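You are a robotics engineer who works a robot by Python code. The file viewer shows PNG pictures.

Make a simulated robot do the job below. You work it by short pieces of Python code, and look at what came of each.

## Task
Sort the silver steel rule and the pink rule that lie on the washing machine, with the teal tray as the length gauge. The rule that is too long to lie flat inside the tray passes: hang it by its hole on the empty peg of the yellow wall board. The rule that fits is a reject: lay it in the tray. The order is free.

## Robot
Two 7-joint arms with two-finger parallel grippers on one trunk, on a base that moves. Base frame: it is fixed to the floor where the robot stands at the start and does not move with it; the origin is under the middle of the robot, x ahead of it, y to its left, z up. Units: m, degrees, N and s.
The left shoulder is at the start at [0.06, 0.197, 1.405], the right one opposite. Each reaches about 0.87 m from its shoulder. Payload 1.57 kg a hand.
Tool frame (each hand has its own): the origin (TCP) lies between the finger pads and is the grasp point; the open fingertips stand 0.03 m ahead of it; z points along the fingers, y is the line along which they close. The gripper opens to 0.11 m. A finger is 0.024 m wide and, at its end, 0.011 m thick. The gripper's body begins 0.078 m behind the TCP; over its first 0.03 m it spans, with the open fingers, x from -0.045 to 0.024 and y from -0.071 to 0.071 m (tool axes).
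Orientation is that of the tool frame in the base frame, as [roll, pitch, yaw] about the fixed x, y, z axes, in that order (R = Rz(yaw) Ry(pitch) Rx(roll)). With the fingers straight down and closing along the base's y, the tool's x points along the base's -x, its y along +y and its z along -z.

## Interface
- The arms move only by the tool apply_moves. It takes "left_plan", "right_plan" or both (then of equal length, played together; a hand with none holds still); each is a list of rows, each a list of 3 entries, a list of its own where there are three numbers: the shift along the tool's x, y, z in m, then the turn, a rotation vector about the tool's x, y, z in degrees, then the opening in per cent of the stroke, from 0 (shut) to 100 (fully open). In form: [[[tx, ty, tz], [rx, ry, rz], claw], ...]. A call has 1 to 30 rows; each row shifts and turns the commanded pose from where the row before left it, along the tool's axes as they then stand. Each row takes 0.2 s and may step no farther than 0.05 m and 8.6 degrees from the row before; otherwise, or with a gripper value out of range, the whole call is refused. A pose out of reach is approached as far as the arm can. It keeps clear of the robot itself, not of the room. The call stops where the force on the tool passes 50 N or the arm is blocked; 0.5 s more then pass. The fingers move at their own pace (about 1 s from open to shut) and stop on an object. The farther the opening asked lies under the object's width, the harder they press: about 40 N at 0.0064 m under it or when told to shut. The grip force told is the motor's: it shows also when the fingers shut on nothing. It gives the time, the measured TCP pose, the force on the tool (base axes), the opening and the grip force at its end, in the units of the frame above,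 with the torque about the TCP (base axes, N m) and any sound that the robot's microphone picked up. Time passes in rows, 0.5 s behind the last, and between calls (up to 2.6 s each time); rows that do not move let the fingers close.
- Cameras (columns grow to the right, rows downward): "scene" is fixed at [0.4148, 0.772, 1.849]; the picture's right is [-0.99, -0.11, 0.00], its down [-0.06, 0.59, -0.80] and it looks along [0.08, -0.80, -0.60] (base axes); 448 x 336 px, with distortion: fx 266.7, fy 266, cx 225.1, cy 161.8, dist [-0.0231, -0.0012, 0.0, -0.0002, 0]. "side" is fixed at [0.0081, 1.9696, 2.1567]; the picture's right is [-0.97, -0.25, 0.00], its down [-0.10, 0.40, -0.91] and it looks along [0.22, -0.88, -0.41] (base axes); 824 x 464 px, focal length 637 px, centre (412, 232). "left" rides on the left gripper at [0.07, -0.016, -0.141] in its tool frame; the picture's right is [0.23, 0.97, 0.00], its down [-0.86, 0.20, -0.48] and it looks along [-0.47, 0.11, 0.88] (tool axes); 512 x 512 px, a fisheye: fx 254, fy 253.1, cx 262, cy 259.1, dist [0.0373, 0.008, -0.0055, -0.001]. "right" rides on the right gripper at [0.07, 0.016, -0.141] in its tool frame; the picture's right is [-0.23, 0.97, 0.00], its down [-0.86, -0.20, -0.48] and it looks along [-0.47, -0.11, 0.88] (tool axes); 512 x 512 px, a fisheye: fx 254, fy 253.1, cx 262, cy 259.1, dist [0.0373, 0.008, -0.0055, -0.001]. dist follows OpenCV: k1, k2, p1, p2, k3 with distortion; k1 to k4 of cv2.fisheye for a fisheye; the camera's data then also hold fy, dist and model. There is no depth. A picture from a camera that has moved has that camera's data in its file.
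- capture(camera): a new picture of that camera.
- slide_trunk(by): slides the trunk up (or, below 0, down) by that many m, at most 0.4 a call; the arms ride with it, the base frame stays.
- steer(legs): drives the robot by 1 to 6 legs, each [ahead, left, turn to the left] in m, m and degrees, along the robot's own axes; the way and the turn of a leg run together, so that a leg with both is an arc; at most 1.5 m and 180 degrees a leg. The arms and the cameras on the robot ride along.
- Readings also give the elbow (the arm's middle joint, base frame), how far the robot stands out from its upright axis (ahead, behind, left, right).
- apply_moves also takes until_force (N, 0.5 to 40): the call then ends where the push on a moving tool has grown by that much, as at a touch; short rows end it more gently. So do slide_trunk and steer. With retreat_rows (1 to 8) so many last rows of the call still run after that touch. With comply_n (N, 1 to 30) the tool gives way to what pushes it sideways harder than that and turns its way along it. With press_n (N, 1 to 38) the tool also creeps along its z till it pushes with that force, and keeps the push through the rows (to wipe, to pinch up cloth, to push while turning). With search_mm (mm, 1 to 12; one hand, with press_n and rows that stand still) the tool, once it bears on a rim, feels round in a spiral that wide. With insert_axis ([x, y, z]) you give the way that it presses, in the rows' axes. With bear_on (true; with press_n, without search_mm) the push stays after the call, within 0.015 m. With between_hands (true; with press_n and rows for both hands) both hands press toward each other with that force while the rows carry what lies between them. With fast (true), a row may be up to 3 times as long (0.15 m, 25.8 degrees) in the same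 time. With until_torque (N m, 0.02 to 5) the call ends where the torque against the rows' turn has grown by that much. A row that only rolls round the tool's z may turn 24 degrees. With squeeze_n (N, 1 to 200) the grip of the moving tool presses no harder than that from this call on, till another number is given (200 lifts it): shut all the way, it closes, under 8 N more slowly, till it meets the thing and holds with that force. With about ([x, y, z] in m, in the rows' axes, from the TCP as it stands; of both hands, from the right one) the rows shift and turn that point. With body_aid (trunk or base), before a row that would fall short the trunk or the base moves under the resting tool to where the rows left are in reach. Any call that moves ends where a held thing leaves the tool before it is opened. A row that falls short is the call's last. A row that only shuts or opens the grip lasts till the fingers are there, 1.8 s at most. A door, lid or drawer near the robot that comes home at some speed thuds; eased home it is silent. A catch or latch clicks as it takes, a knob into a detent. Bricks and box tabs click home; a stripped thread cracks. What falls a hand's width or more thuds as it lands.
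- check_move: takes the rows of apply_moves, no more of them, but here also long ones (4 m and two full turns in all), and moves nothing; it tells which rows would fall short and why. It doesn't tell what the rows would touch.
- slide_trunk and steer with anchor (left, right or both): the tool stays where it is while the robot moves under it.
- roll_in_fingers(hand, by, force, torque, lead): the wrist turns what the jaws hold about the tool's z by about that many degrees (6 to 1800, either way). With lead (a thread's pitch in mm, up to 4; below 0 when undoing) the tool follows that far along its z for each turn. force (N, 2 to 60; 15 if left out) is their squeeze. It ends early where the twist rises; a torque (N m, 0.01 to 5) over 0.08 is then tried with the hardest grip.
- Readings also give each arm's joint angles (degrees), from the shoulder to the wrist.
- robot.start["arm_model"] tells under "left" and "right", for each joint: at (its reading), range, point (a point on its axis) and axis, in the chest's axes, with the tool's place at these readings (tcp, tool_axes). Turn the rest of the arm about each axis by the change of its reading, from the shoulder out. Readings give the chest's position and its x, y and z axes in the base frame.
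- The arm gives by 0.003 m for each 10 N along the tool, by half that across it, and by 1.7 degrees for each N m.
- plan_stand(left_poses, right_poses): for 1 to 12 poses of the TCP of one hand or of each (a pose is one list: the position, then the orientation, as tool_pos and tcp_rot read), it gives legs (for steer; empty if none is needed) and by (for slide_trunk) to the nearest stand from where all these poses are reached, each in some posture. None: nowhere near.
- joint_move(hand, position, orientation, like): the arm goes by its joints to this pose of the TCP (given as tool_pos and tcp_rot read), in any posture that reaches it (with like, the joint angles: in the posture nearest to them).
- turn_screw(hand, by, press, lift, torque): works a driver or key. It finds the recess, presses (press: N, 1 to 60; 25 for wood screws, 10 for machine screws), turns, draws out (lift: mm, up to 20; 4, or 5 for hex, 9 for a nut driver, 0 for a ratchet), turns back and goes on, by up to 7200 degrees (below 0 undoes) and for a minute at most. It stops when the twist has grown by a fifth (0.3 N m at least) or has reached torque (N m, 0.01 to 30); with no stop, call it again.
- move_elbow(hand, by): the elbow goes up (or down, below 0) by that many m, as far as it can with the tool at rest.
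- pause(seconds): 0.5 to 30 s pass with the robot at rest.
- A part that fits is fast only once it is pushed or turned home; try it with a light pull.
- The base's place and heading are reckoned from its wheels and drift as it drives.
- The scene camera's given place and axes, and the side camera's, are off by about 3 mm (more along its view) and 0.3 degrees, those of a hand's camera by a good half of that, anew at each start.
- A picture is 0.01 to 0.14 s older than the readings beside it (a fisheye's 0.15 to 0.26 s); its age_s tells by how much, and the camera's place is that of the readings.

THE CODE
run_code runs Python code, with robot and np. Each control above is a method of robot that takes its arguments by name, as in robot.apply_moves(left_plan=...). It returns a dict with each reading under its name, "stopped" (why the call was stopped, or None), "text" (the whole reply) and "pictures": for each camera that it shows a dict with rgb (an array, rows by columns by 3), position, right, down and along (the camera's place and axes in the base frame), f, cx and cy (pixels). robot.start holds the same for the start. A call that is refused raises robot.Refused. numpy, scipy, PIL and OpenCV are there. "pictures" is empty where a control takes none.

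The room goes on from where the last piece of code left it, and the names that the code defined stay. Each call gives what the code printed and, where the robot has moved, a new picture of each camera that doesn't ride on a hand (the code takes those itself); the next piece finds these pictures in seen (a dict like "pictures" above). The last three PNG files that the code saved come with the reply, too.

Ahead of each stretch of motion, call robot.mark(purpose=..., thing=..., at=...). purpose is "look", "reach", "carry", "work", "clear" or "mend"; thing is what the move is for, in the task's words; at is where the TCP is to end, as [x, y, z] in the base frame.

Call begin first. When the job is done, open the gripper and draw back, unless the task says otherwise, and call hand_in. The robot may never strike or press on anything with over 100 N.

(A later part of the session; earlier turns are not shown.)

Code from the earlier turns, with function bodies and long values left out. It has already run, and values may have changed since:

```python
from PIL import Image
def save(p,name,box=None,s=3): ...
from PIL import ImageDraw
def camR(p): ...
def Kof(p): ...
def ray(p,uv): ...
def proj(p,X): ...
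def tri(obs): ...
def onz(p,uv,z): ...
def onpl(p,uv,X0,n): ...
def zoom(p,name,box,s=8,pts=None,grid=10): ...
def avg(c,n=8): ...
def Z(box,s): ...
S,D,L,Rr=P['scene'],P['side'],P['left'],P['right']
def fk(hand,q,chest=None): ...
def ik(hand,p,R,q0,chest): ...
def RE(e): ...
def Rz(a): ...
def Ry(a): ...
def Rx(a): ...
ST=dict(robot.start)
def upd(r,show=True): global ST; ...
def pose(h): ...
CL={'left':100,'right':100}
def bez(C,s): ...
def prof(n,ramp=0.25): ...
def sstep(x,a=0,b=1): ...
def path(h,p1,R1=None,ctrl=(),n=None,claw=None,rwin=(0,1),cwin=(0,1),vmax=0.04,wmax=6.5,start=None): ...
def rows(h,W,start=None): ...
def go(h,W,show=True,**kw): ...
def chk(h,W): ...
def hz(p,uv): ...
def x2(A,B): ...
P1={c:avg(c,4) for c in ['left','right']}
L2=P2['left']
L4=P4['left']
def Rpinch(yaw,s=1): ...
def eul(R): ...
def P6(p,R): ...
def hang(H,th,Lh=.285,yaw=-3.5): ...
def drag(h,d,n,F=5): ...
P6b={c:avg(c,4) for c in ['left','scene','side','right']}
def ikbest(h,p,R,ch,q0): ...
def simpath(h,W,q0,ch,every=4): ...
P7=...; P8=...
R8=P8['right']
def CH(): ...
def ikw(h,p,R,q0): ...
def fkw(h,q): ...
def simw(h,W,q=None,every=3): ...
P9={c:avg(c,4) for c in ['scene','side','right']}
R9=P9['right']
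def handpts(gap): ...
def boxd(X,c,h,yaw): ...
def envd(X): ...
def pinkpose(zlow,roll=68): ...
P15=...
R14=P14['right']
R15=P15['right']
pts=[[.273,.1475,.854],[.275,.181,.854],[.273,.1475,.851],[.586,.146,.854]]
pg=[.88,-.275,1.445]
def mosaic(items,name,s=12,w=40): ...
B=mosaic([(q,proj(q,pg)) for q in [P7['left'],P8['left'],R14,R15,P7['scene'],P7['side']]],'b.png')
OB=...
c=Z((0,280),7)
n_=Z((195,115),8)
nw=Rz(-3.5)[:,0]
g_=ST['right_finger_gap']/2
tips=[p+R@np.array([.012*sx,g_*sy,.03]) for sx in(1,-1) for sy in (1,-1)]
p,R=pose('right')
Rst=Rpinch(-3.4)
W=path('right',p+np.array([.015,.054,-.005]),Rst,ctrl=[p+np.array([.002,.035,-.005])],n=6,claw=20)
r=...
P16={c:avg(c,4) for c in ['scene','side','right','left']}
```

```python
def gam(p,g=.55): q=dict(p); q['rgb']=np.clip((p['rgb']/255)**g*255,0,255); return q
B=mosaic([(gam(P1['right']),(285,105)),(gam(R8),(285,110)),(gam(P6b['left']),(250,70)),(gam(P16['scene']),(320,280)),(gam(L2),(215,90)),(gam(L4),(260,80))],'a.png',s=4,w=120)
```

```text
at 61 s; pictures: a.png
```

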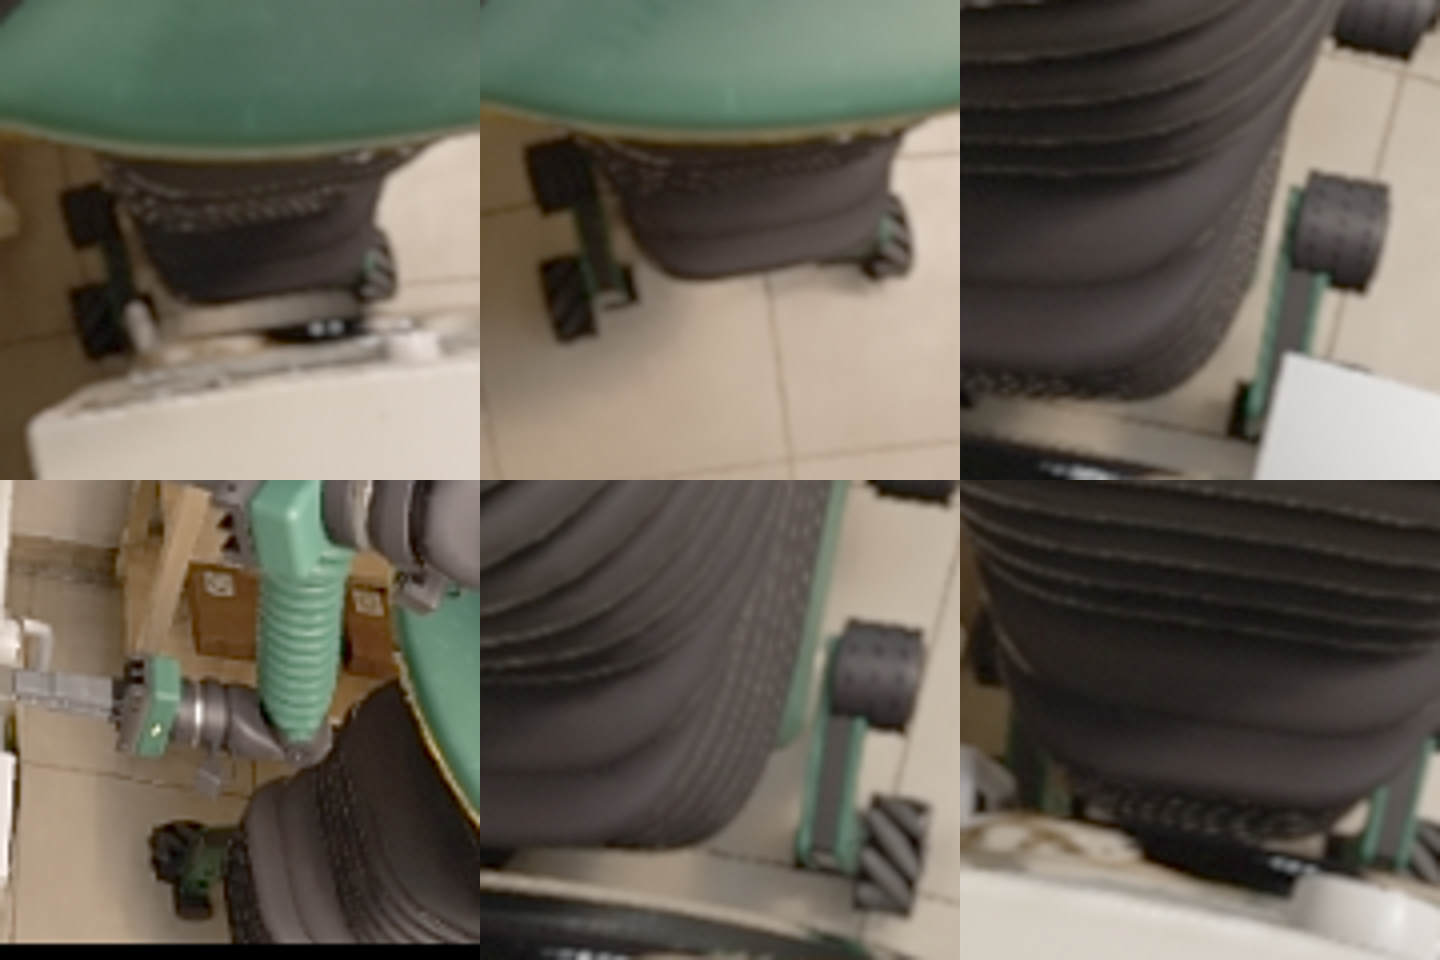

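```python
for nm,XY,z in [('FR wheel front',(100,360),.05),('FR outer',(70,300),.05),('bellows front',(250,300),.45),('door',(300,322),.5),('handle',(133,305),.5),('FR wheel front now',(575,340),.05),('FR outer now',(540,265),.05),('bellows now',(740,275),.4),('FL front',(885,915),.05),('FL outer',(930,805),.05),('bellows L6',(1080,398),.45),('door L6',(1050,450),.55)]:
    print(nm,np.round(onz(*B(*XY),z),3))
LH=.2875
BT=np.array([0.0,.05]); dB=np.r_[BT-np.array(ST['robot x, y, heading'][:2]),0]
PEGT=np.array([.849,-.268,1.451])
ph,Rh=hang(PEGT+np.array([-.10,.006,.01]),26,LH)
pl=ph-dB; print(ph,pl)
W=path('right',pl,Rh,ctrl=[[.30,.165,.98],[.34,.02,1.15]],rwin=(.04,1),vmax=.03,wmax=5,claw=0)
chk('right',W); simw('right',W,every=2)
print([min(envd(handpts(.004)@Rq.T+q).values()) for q,Rq,c_ in W])
print([min(envd(handpts(.004)@Rh.T+pl+dB*s).values()) for s in np.linspace(0,1,6)])
```

```text
FR wheel front [ 0.281 -0.211  0.05 ]
FR outer [ 0.182 -0.232  0.05 ]
bellows front [ 0.251 -0.016  0.45 ]
door [0.286 0.026 0.5  ]
handle [ 0.231 -0.142  0.5  ]
FR wheel front now [ 0.03 -0.06  0.05]
FR outer now [-0.077 -0.08   0.05 ]
bellows now [0.001 0.127 0.4  ]
FL front [0.288 0.207 0.05 ]
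FL outer [0.175 0.23  0.05 ]
bellows L6 [0.262 0.045 0.45 ]
door L6 [0.293 0.052 0.55 ]
[ 0.62320337 -0.25430595  1.20259671] [ 0.37740337 -0.15510595  1.20259671]
21 every row is in reach
   0 [-27.  65.  15. 116.  37. -98.  79.] 0.0 el [0.07 0.1  1.16] wr [0.06 0.18 0.86] tcp [0.299 0.165 0.856]
   2 [-29.  59.  13. 119.  38. -97.  80.] 0.0 el [0.06 0.1  1.18] wr [0.06 0.18 0.88] tcp [0.3   0.162 0.889]
   4 [-29.  53.  10. 123.  38. -98.  81.] 0.0 el [0.04 0.09 1.22] wr [0.06 0.16 0.91] tcp [0.305 0.145 0.941]
   6 [ -29.   48.    5.  126.   34. -102.   84.] 0.0 el [0.03 0.08 1.24] wr [0.08 0.13 0.93] tcp [0.312 0.118 0.992]
   8 [ -28.   46.   -1.  127.   29. -106.   87.] 0.0 el [0.03 0.07 1.25] wr [0.1  0.1  0.94] tcp [0.321 0.084 1.04 ]
   10 [ -24.   45.   -7.  125.   24. -112.   91.] 0.0 el [0.04 0.05 1.25] wr [0.13 0.06 0.95] tcp [0.331 0.045 1.083]
   12 [ -25.   47.  -18.  120.   23. -115.   99.] 0.0 el [0.04 0.05 1.24] wr [0.16 0.01 0.96] tcp [3.420e-01 1.000e-03 1.121e+00]
   14 [ -28.   53.  -32.  113.   29. -115.  111.] 0.0 el [0.05 0.06 1.22] wr [ 0.2  -0.04  0.96] tcp [ 0.353 -0.047  1.154]
   16 [ -23.   57.  -37.  104.   31. -115.  118.] 0.0 el [0.07 0.04 1.2 ] wr [ 0.24 -0.09  0.97] tcp [ 0.365 -0.097  1.181]
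   18 [ -16.   59.  -37.   96.   30. -115.  120.] 0.0 el [0.09 0.01 1.19] wr [ 0.26 -0.13  0.98] tcp [ 0.374 -0.139  1.197]
   20 [ -13.   59.  -36.   93.   28. -115.  120.] 0.0 el [ 0.09 -0.    1.19] wr [ 0.27 -0.15  0.98] tcp [ 0.377 -0.155  1.203]
[0.015, 0.016, 0.029, 0.053, 0.078, 0.1, 0.102, 0.105, 0.111, 0.121, 0.127, 0.128, 0.132, 0.139, 0.125, 0.11, 0.096, 0.088, 0.085, 0.084, 0.084]
[0.084, 0.079, 0.042, 0.037, 0.039, 0.039]
at 61 s; pictures: scene, side
```

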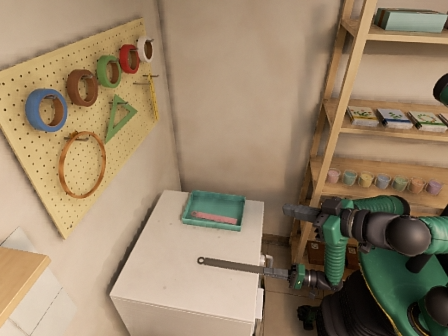

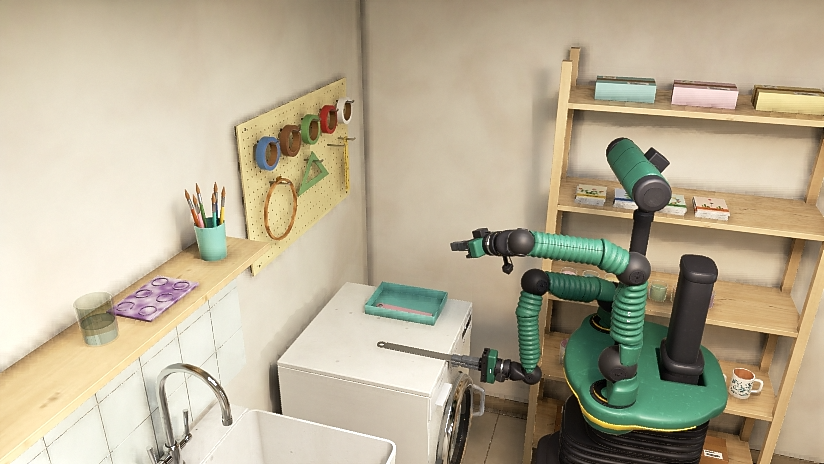

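```python
BT=np.array([-.004,.035]); dB=np.r_[BT-np.array(ST['robot x, y, heading'][:2]),0]
ph,Rh=hang(PEGT+np.array([-.07,.004,.012]),27,LH)
pl=ph-dB
W=path('right',pl,Rh,ctrl=[[.30,.165,.98],[.36,.02,1.15]],rwin=(.04,1),vmax=.03,wmax=5,claw=0)
t=robot.check_move(right_plan=rows('right',W))['text']; print(t); simw('right',W,every=5)
robot.mark(purpose='carry',thing='silver steel rule',at=[float(x) for x in hang([.885,-.27,1.444],27,LH)[0]])
if 'every row' in t:
    r=go('right',W)
P17={c:avg(c,6) for c in ['scene','side','right','left']}
p,R=pose('right'); Hh=p+R@np.array([-.002,0,LH])
zoom(P17['right'],'a.png',(0,0,512,512),2,grid=50)
B=mosaic([(P17[c],proj(P17[c],Hh),proj(P17[c],Hh)) for c in ['scene','side','right','left']],'b.png')
```

```text
every row is in reach
   0 [-27.  65.  15. 116.  37. -98.  79.] 0.0 el [0.07 0.1  1.16] wr [0.06 0.18 0.86] tcp [0.299 0.165 0.856]
   5 [-29.  50.   7. 124.  36. -99.  82.] 0.0 el [0.04 0.09 1.23] wr [0.07 0.15 0.92] tcp [0.312 0.134 0.966]
   10 [ -24.   46.   -7.  122.   24. -109.   90.] 0.0 el [0.04 0.05 1.25] wr [0.14 0.06 0.95] tcp [0.344 0.049 1.082]
   15 [ -15.   51.  -21.  104.   18. -115.  103.] 0.0 el [0.07 0.01 1.22] wr [ 0.24 -0.05  0.97] tcp [ 0.383 -0.062  1.169]
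   20 [  -2.   56.  -19.   87.   13. -113.  107.] 0.0 el [ 0.09 -0.04  1.2 ] wr [ 0.3  -0.14  0.99] tcp [ 0.407 -0.142  1.207]
t: 66.4
left_tool_pos: [0.2939, 0.2907, 1.3475]
left_tcp_rot: [-178.5, 67.6, 146.7]
left_contact_force: [0.8, 1.6, 0.7]
left_moment: [0.01, -0.02, -0.01]
left_finger_gap: 0.0
left_gripper_force: 8.9
left_joint angles: [-0.2, -6.0, -12.4, 88.6, 55.0, 55.0, -62.5]
left_elbow: [-0.1871, 0.3526, 1.3667]
right_tool_pos: [0.408, -0.1442, 1.2038]
right_tcp_rot: [27.4, -0.3, 86.4]
right_contact_force: [-0.2, -0.5, -1.2]
right_moment: [0.04, -0.01, 0.01]
right_finger_gap: 0.0032
right_gripper_force: 39.8
right_joint angles: [-4.4, 55.9, -21.5, 88.1, 15.4, -113.2, 108.1]
right_elbow: [0.0887, -0.0386, 1.2034]
right joints allow a turn about the tool's z of: [110.0, -180.0]
trunk travel left (down, up): [-0.55, 0.44]
robot x, y, heading: [-0.2458, 0.1492, 0.6]
stands out: [0.682, 0.325, 0.332, 0.339]
chest position: [-0.2469, 0.1486, 1.0537]
chest axes: [[1.0, 0.0061, -0.0024], [-0.0061, 1.0, 0.0001], [0.0024, -0.0001, 1.0]]
at 66 s; pictures: scene, side, a.png, b.png
```

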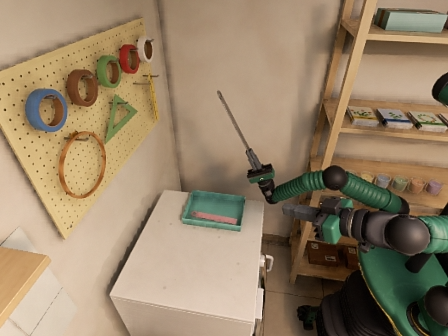

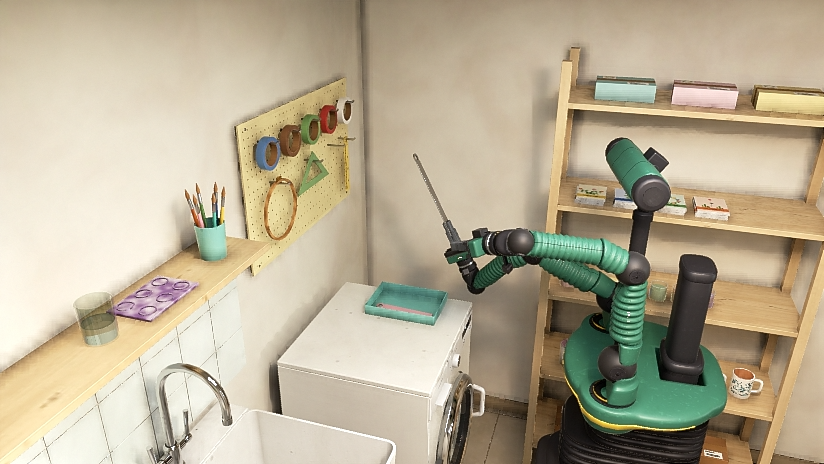

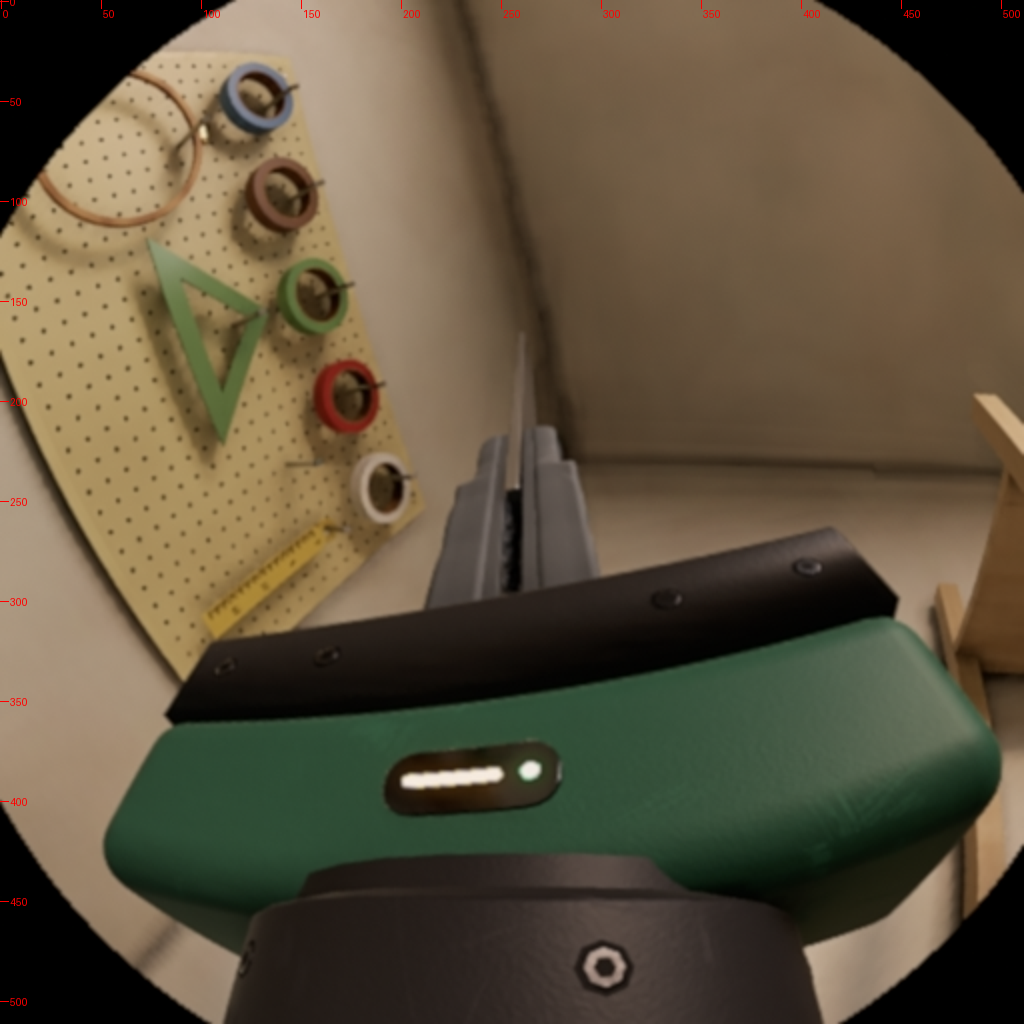

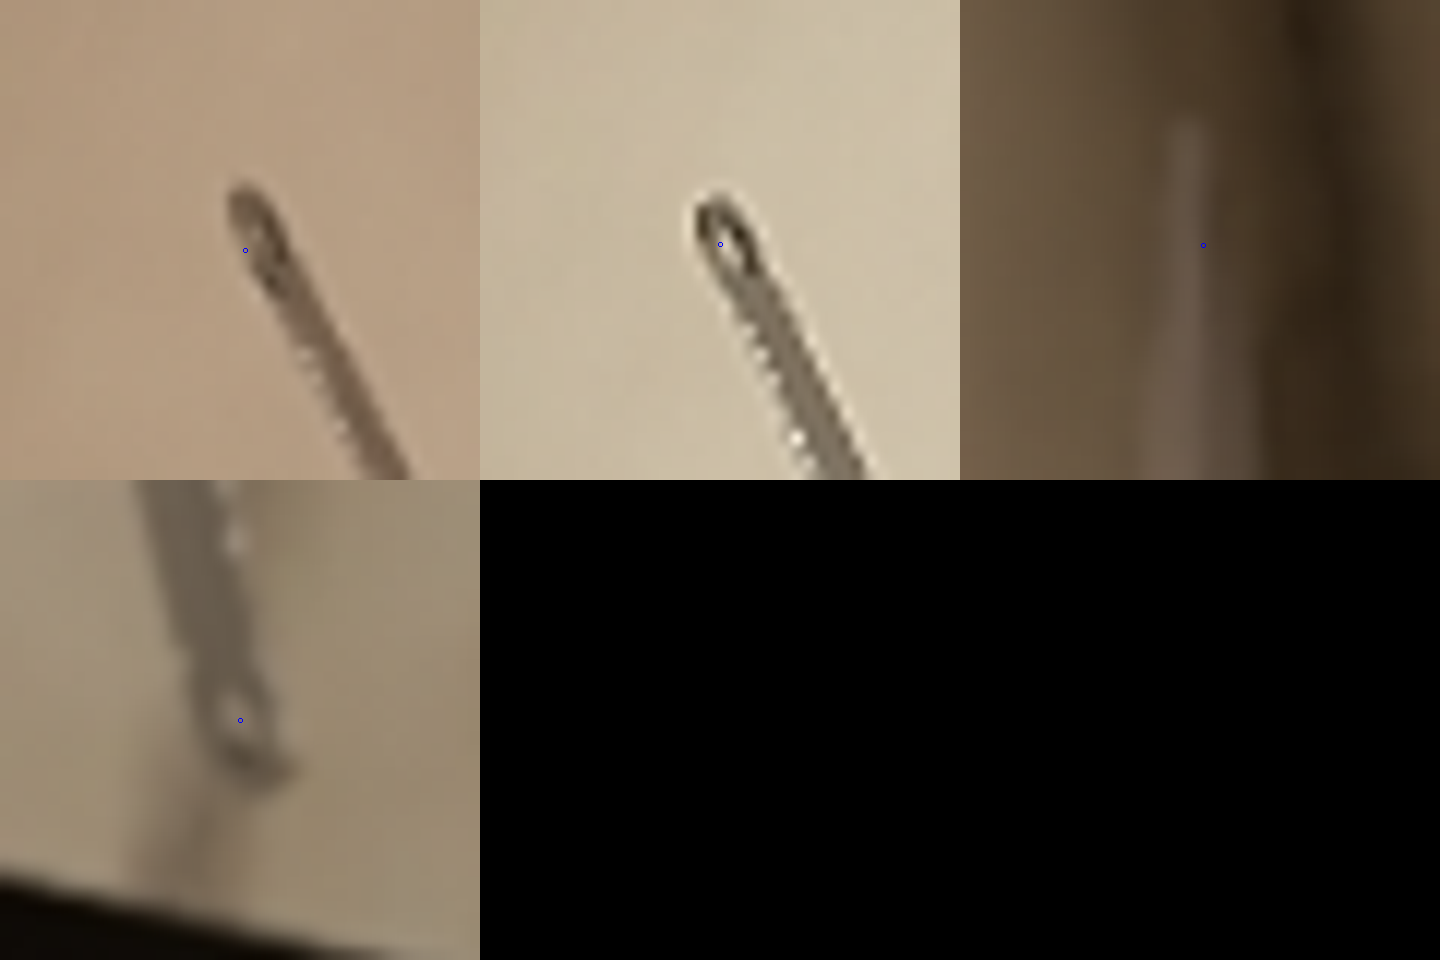

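```python
r=upd(robot.steer(legs=[[.240,-.116,0]]))
P18={c:avg(c,10) for c in ['scene','side','right','left']}
p,R=pose('right'); Hh=p+R@np.array([-.002,0,LH]); print('hole',Hh)
PEG=np.array([[.9215,-.2725,1.445],[.857,-.269,1.446],[.850,-.2685,1.451]])
zoom(P18['right'],'a.png',(0,0,512,512),2,grid=50)
B=mosaic([(gam(P18[c],.8),proj(P18[c],PEG[2]),proj(P18[c],np.r_[PEG,[Hh]])) for c in ['scene','side','right','left']],'b.png',s=6,w=90)
```

```text
t: 69.0
left_tool_pos: [0.5341, 0.1775, 1.347]
left_tcp_rot: [-178.5, 67.7, 146.7]
left_contact_force: [0.7, 0.0, -0.6]
left_moment: [-0.01, 0.02, 0.0]
left_finger_gap: 0.0
left_gripper_force: 9.1
left_joint angles: [-0.2, -6.0, -12.4, 88.6, 54.9, 55.0, -62.5]
left_elbow: [0.0521, 0.2367, 1.3693]
right_tool_pos: [0.6472, -0.2576, 1.2035]
right_tcp_rot: [27.3, -0.3, 86.4]
right_contact_force: [-0.1, -0.5, -0.2]
right_moment: [0.01, 0.01, 0.01]
right_finger_gap: 0.0032
right_gripper_force: 39.5
right_joint angles: [-4.4, 55.9, -21.5, 88.2, 15.4, -113.3, 108.1]
right_elbow: [0.328, -0.151, 1.2025]
trunk travel left (down, up): [-0.55, 0.44]
robot x, y, heading: [-0.0096, 0.0345, 0.6]
stands out: [0.682, 0.313, 0.333, 0.338]
chest position: [-0.0072, 0.0335, 1.0549]
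chest axes: [[1.0, 0.0061, -0.0021], [-0.0061, 1.0, 0.0], [0.0021, 0.0, 1.0]]
hole [ 0.77859198 -0.26921072  1.45896348]
at 69 s; pictures: scene, side, a.png, b.png
```

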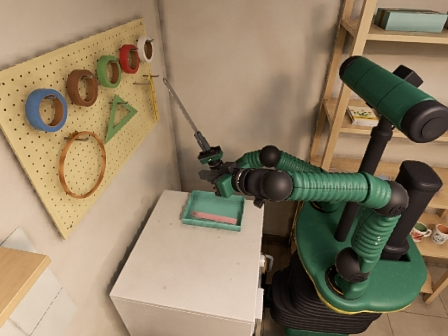

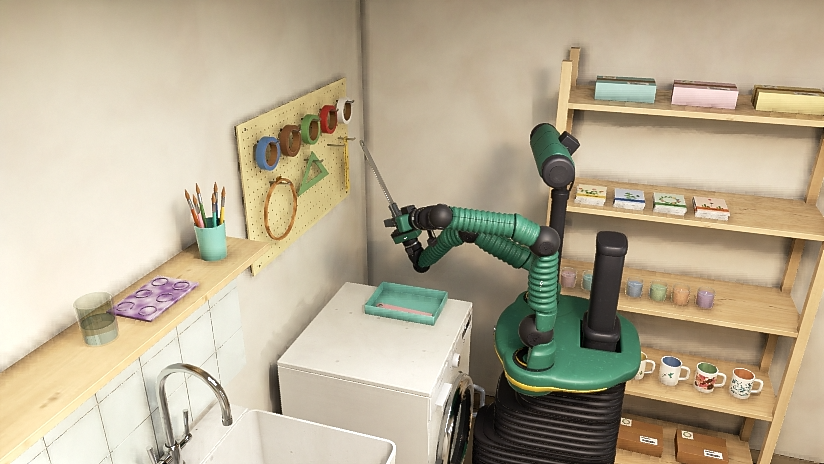

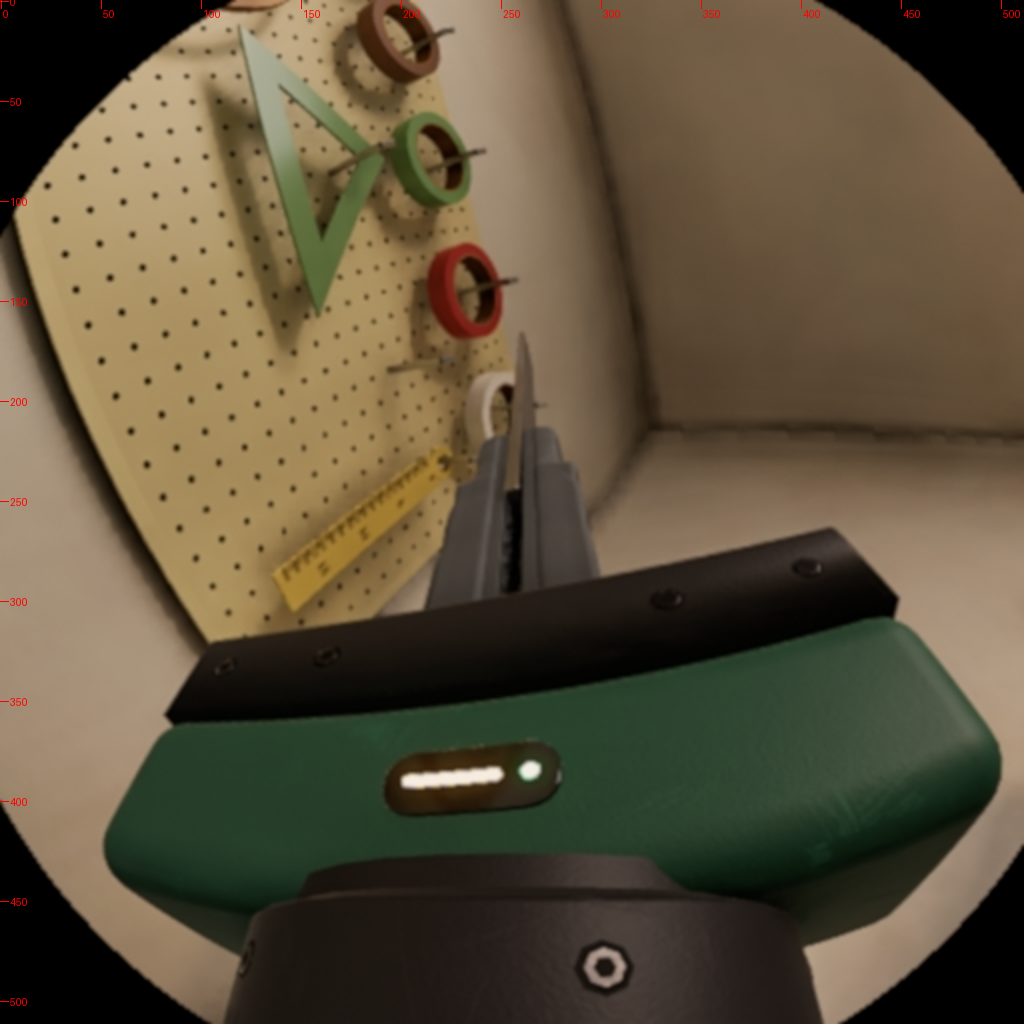

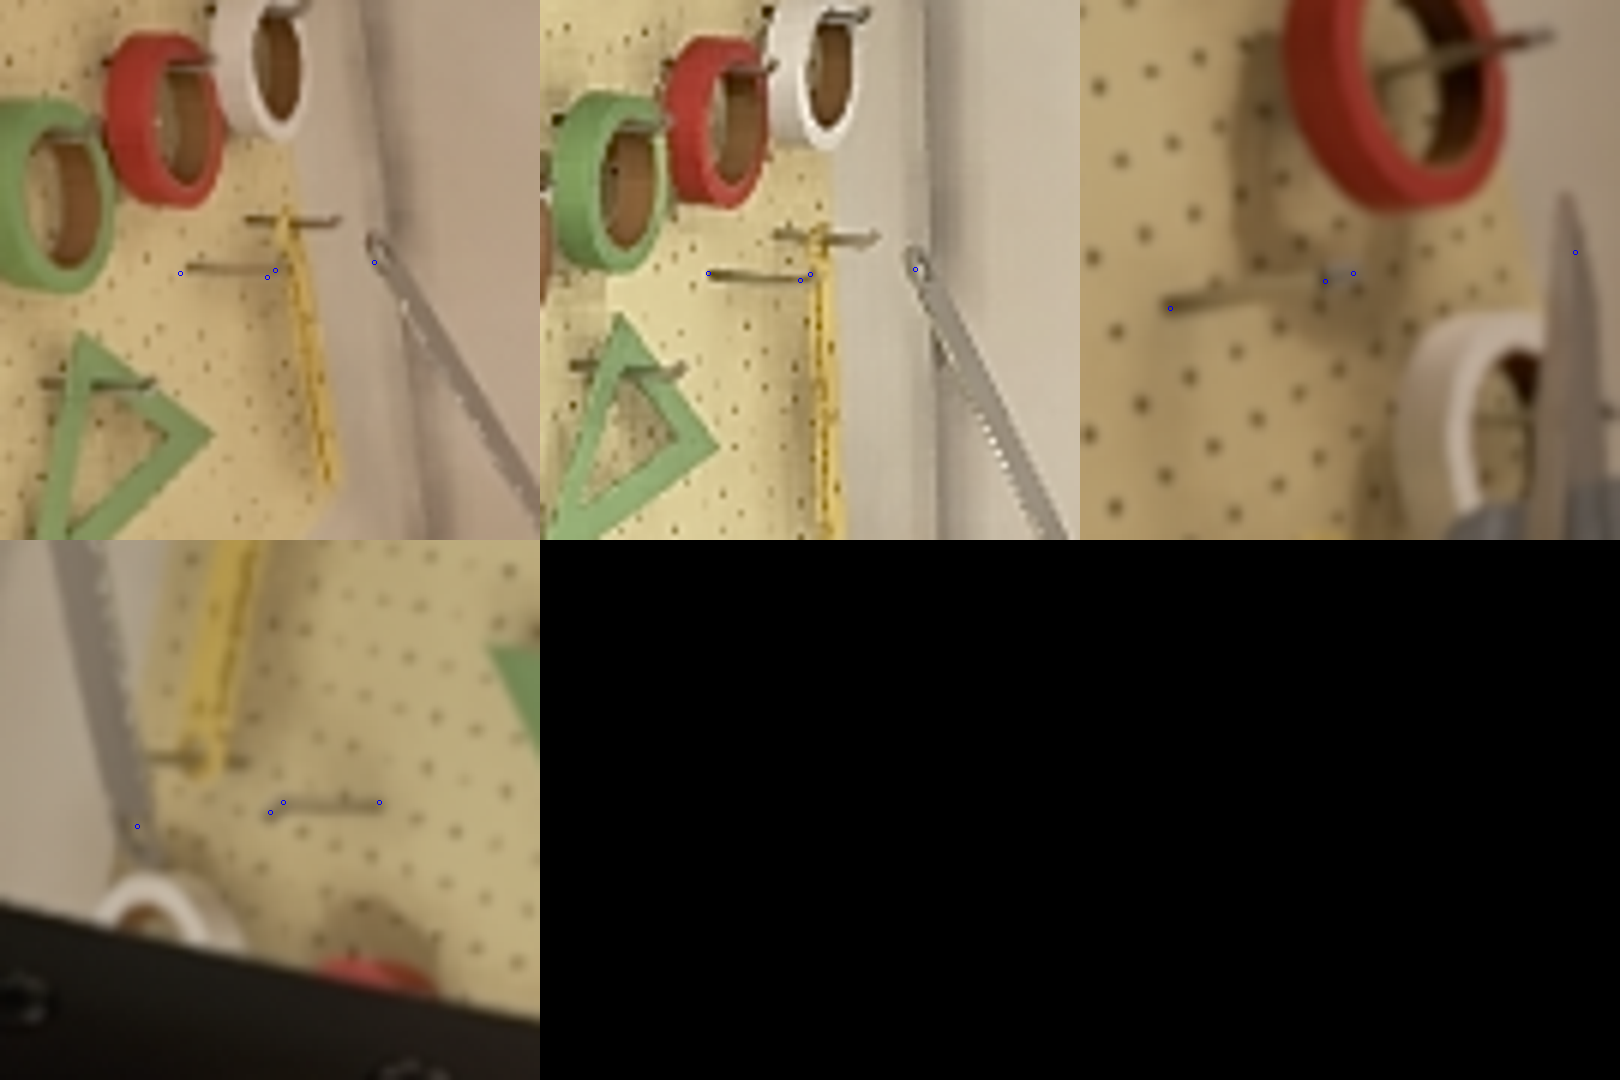

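```python
def enh(p,cu,w):
    q=dict(p); x0=int(round(cu[0]))-w//2;y0=int(round(cu[1]))-w//2; a=p['rgb'][y0:y0+w,x0:x0+w]
    lo=np.percentile(a,1,axis=(0,1));hi=np.percentile(a,99.5,axis=(0,1)); q['rgb']=np.clip((p['rgb']-lo)/(hi-lo)*235+10,0,255); return q
def ring(p,R,hx=-.002,hy=0,rad=.017,n=12,lh=None):
    t=np.linspace(0,2*np.pi,n,endpoint=False); return p+np.c_[hx+rad*np.cos(t),hy+0*t,(lh or LH)+rad*np.sin(t)]@R.T
it=[]
for c_ in ['scene','side','left']:
    cu=proj(P18[c_],(Hh+PEG[1])/2); it.append((enh(P18[c_],cu,48),cu))
for q,X in [(P18['right'],Hh),(P18['right'],PEG[1]),(P17['right'],PEG[1])]:
    cu=proj(q,X); it.append((enh(q,cu,48),cu))
B=mosaic(it,'b.png',s=10,w=48)
```

```text
at 69 s; pictures: b.png
```

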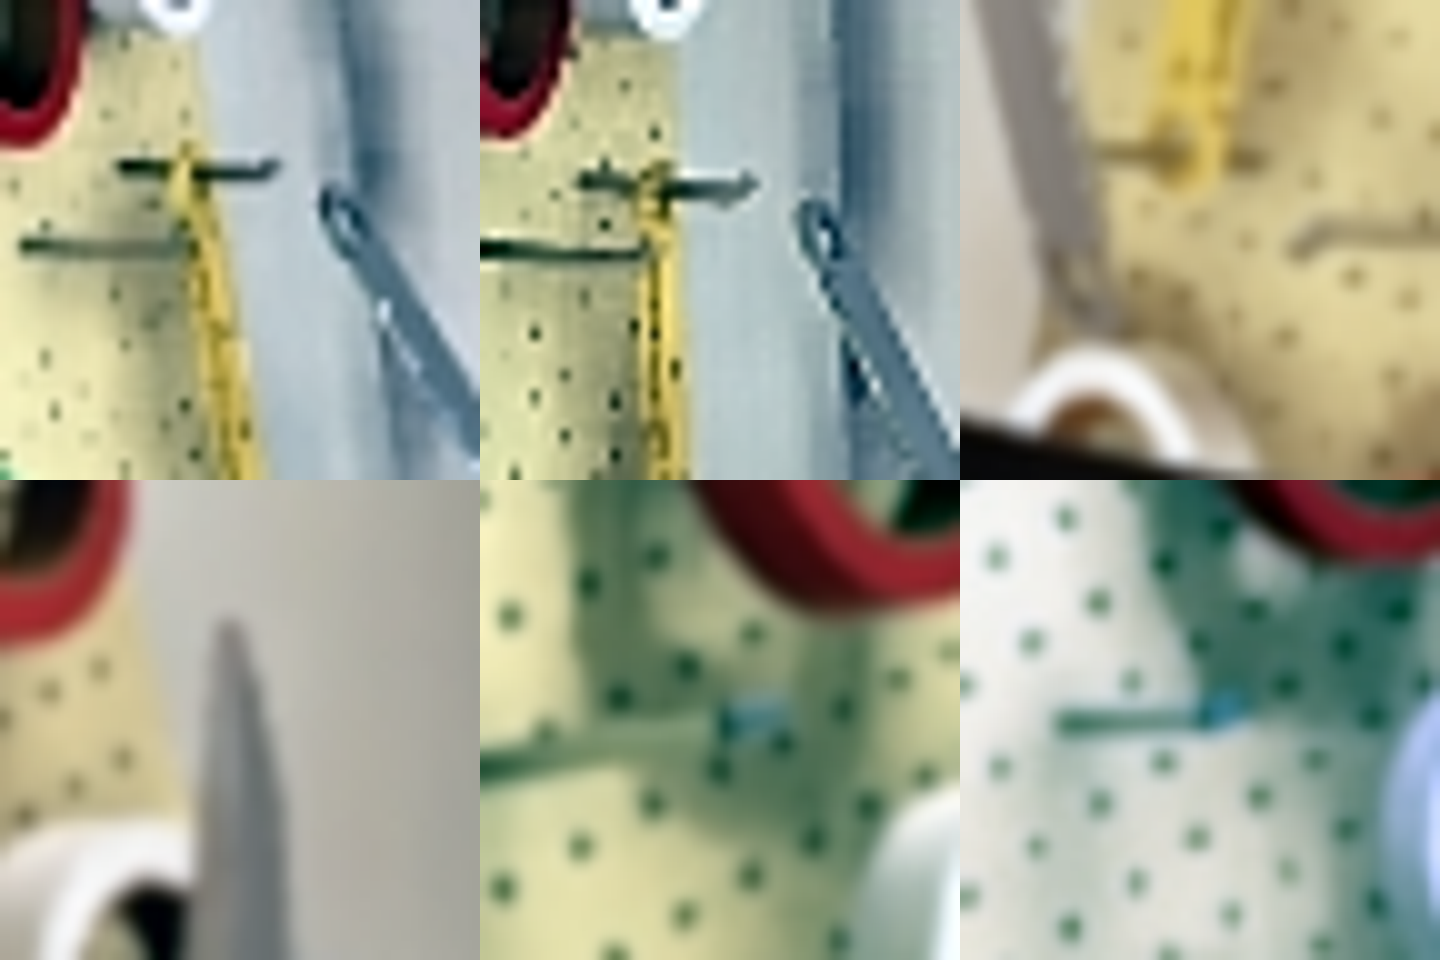

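```python
def holepix(pc,apex,R):
    o,d=ray(pc,apex); X=o+d*.434-R[:,0]*.0172; return tuple(proj(pc,X))
pc,ap=B(229,617); HP=holepix(pc,ap,R); print(ap,HP)
Hobs=[B(344,224),B(825,237),B(1080,288),(pc,HP)]
Tobs=[B(193,246),B(655,248),B(1297,254),B(785,712)]
Bobs=[B(176,254),B(636,257),B(1322,236),B(732,723)]
Hm,e=tri(Hobs);print('hole',Hm,e)
Tm,e=tri(Tobs);print('tip',Tm,e)
Bm,e=tri(Bobs);print('bend',Bm,e)
print('tip-hole',Tm-Hm,R.T@(Tm-Hm),'model',PEG[2]-Hh, 'hole in tool',R.T@(Hm-p))
```

```text
(260.4, 165.2) (np.float64(262.71053214159423), np.float64(174.9754900975086))
hole [ 0.77638674 -0.26860819  1.46251232] [array([-0.6,  0.6]), array([-0.4, -0.6]), array([-0.8, -0.7]), array([ 1.5, -0.3])]
tip [ 0.84429913 -0.26763515  1.45178315] [array([-1.1,  0.5]), array([-0.1, -0.1]), array([-1.1, -0.7]), array([ 1.8, -0.4])]
bend [ 0.85263423 -0.26814382  1.44725522] [array([-1.2,  0.6]), array([-0.2, -0.1]), array([-1.1, -0.5]), array([ 2. , -0.2])]
tip-hole [ 0.06791239  0.00097305 -0.01072918] [ 0.00517913 -0.06510818  0.02150014] model [ 0.07140802  0.00071072 -0.00796348] hole in tool [-0.00151855  0.0036159   0.28962458]
at 69 s; pictures: none, as the robot has not moved
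```

```python
p,R=pose('right'); HT=np.array([-.0015,.001,.289])
Hn=p+R@HT; TIP=Hn+np.array([.0685,.001,-.0105])
Ht=TIP+.013*R[:,1]
W=path('right',p+(Ht-Hn),R,n=6,claw=0)
r=go('right',W)
def look(n=10):
    global B
    Q={c:avg(c,n) for c in ['scene','side','right','left']}
    it=[]
    for c_ in ['scene','side','left','right']:
        cu=proj(Q[c_],PEG[1]); it.append((enh(Q[c_],cu,48),cu))
    for c_ in ['left','right']:
        cu=proj(Q[c_],PEG[1]); it.append((gam(Q[c_],.8),cu))
    B=mosaic(it,'b.png',s=10,w=48); return Q
P19=look()
```

```text
t: 70.5
left_tool_pos: [0.5345, 0.1776, 1.3468]
left_tcp_rot: [-178.5, 67.5, 146.8]
left_contact_force: [0.4, 0.4, 0.3]
left_moment: [0.01, -0.01, 0.02]
left_finger_gap: 0.0
left_gripper_force: 9.0
left_joint angles: [-0.2, -6.0, -12.4, 88.6, 54.9, 55.0, -62.5]
left_elbow: [0.051, 0.2397, 1.3666]
right_tool_pos: [0.7068, -0.2557, 1.1978]
right_tcp_rot: [27.4, -0.3, 86.4]
right_contact_force: [-0.6, -0.2, -0.8]
right_moment: [-0.03, 0.0, 0.04]
right_finger_gap: 0.0032
right_gripper_force: 39.6
right_joint angles: [-2.0, 64.6, -20.1, 69.1, 15.5, -103.6, 104.8]
right_elbow: [0.3449, -0.1618, 1.159]
right joints allow a turn about the tool's z of: [100.0, -300.0]
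trunk travel left (down, up): [-0.55, 0.44]
robot x, y, heading: [-0.0097, 0.0347, 0.6]
stands out: [0.739, 0.313, 0.332, 0.337]
chest position: [-0.0068, 0.0336, 1.0549]
chest axes: [[1.0, 0.0062, -0.0026], [-0.0062, 1.0, 0.0001], [0.0026, -0.0001, 1.0]]
at 71 s; pictures: scene, side, b.png
```

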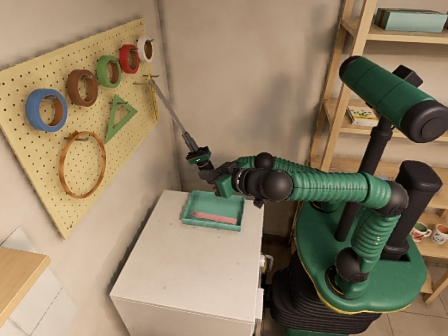

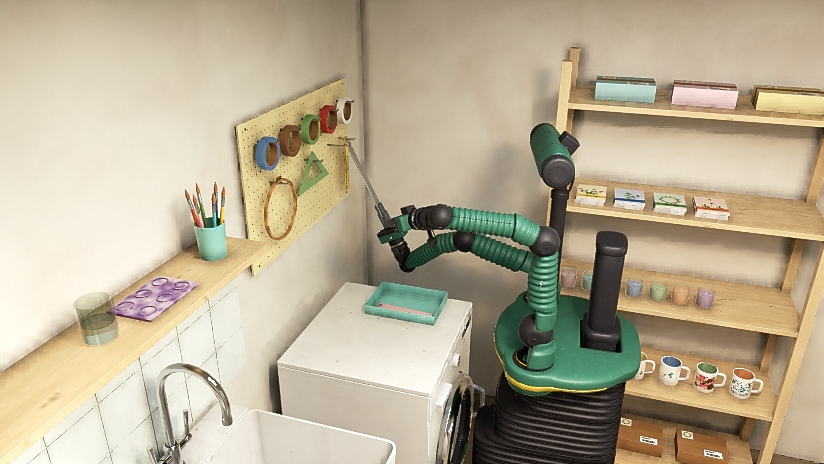

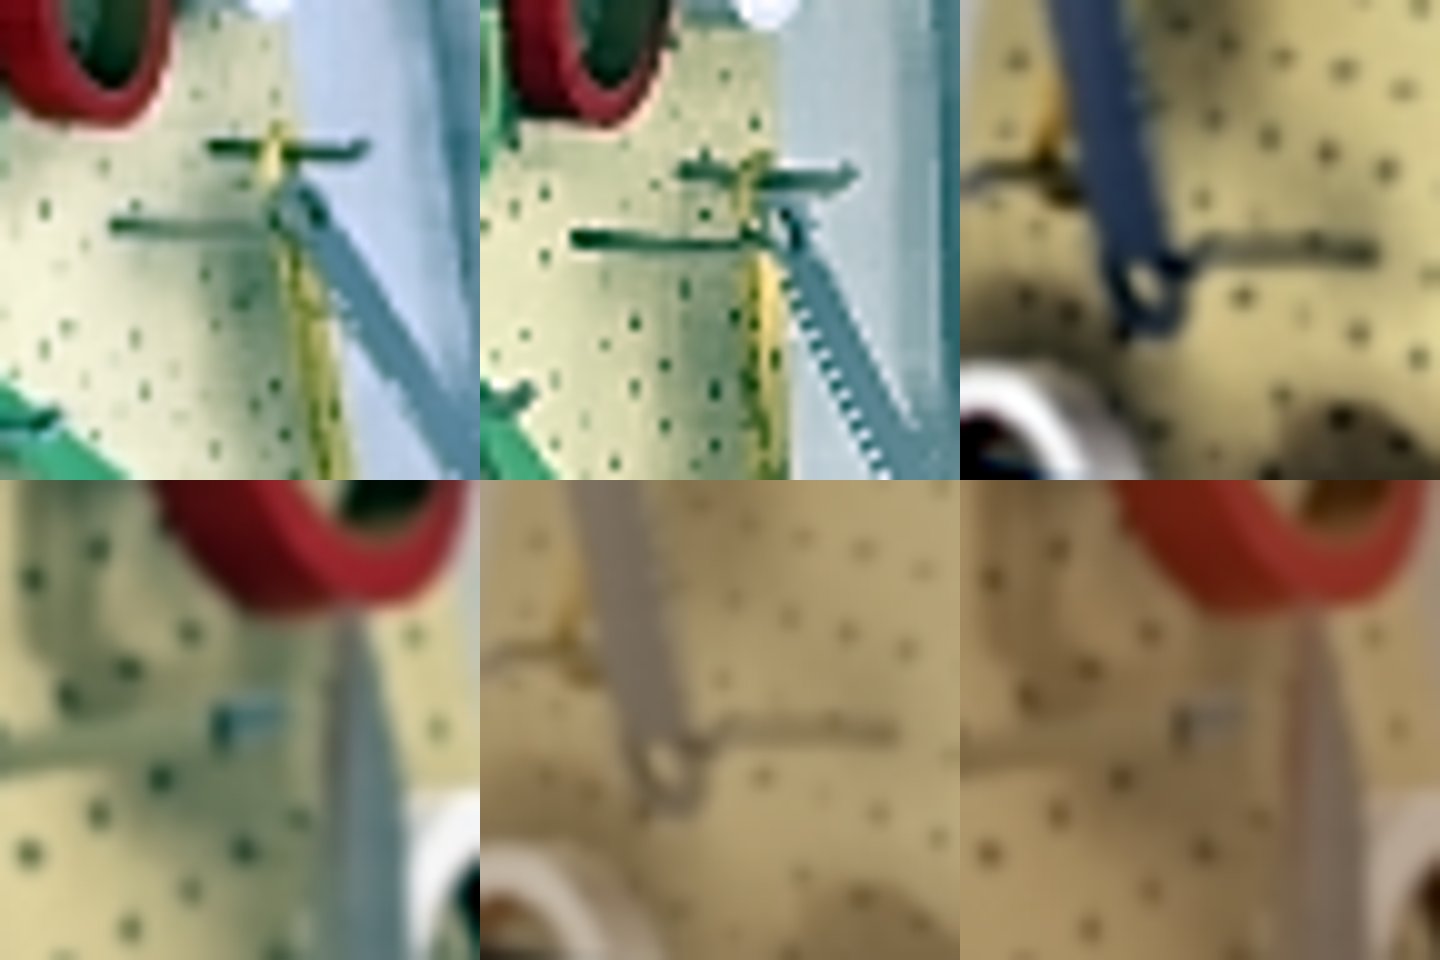

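```python
p,R=pose('right'); pth=p.copy(); ex=Rz(-3.5)[:,0]; ey=Rz(-3.5)[:,1]
xs=np.array([.003,.007,.011,.015,.019,.023,.027,.031,.035,.039,.043,.046])
zs=np.interp(xs,[0,.011,.019,.024],[0,-.0053,-.0088,-.0095])
W=[(p+ex*x+ey*.0007*min(1,x/.008)+np.array([0,0,z]),R,0) for x,z in zip(xs,zs)]
t=robot.check_move(right_plan=rows('right',W))['text']; print(t, envd(handpts(.004)@R.T+W[-1][0]))
if 'every row' in t:
    r=go('right',W,until_force=2.5)
    P20=look()
```

```text
every row is in reach {'wm': 0.067, 'tray': 0.027}
t: 73.6
left_tool_pos: [0.5344, 0.1775, 1.3469]
left_tcp_rot: [-178.6, 67.6, 146.7]
left_contact_force: [0.3, 0.7, -0.3]
left_moment: [-0.02, -0.01, -0.02]
left_finger_gap: 0.0
left_gripper_force: 8.4
left_joint angles: [-0.2, -6.1, -12.4, 88.6, 54.9, 55.0, -62.5]
left_elbow: [0.051, 0.2397, 1.3666]
right_tool_pos: [0.7517, -0.2588, 1.1893]
right_tcp_rot: [27.4, -0.3, 86.4]
right_contact_force: [-0.3, -0.1, -0.1]
right_moment: [0.02, 0.02, -0.01]
right_finger_gap: 0.0032
right_gripper_force: 39.7
right_joint angles: [1.3, 75.5, -19.0, 46.8, 15.6, -93.0, 101.6]
right_elbow: [0.3585, -0.1784, 1.1014]
right joints allow a turn about the tool's z of: [80.0, -290.0]
trunk travel left (down, up): [-0.55, 0.44]
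robot x, y, heading: [-0.0096, 0.0346, 0.6]
stands out: [0.785, 0.313, 0.332, 0.34]
chest position: [-0.0067, 0.0335, 1.0549]
chest axes: [[1.0, 0.0062, -0.0026], [-0.0062, 1.0, 0.0002], [0.0026, -0.0002, 1.0]]
at 74 s; pictures: scene, side, b.png
```

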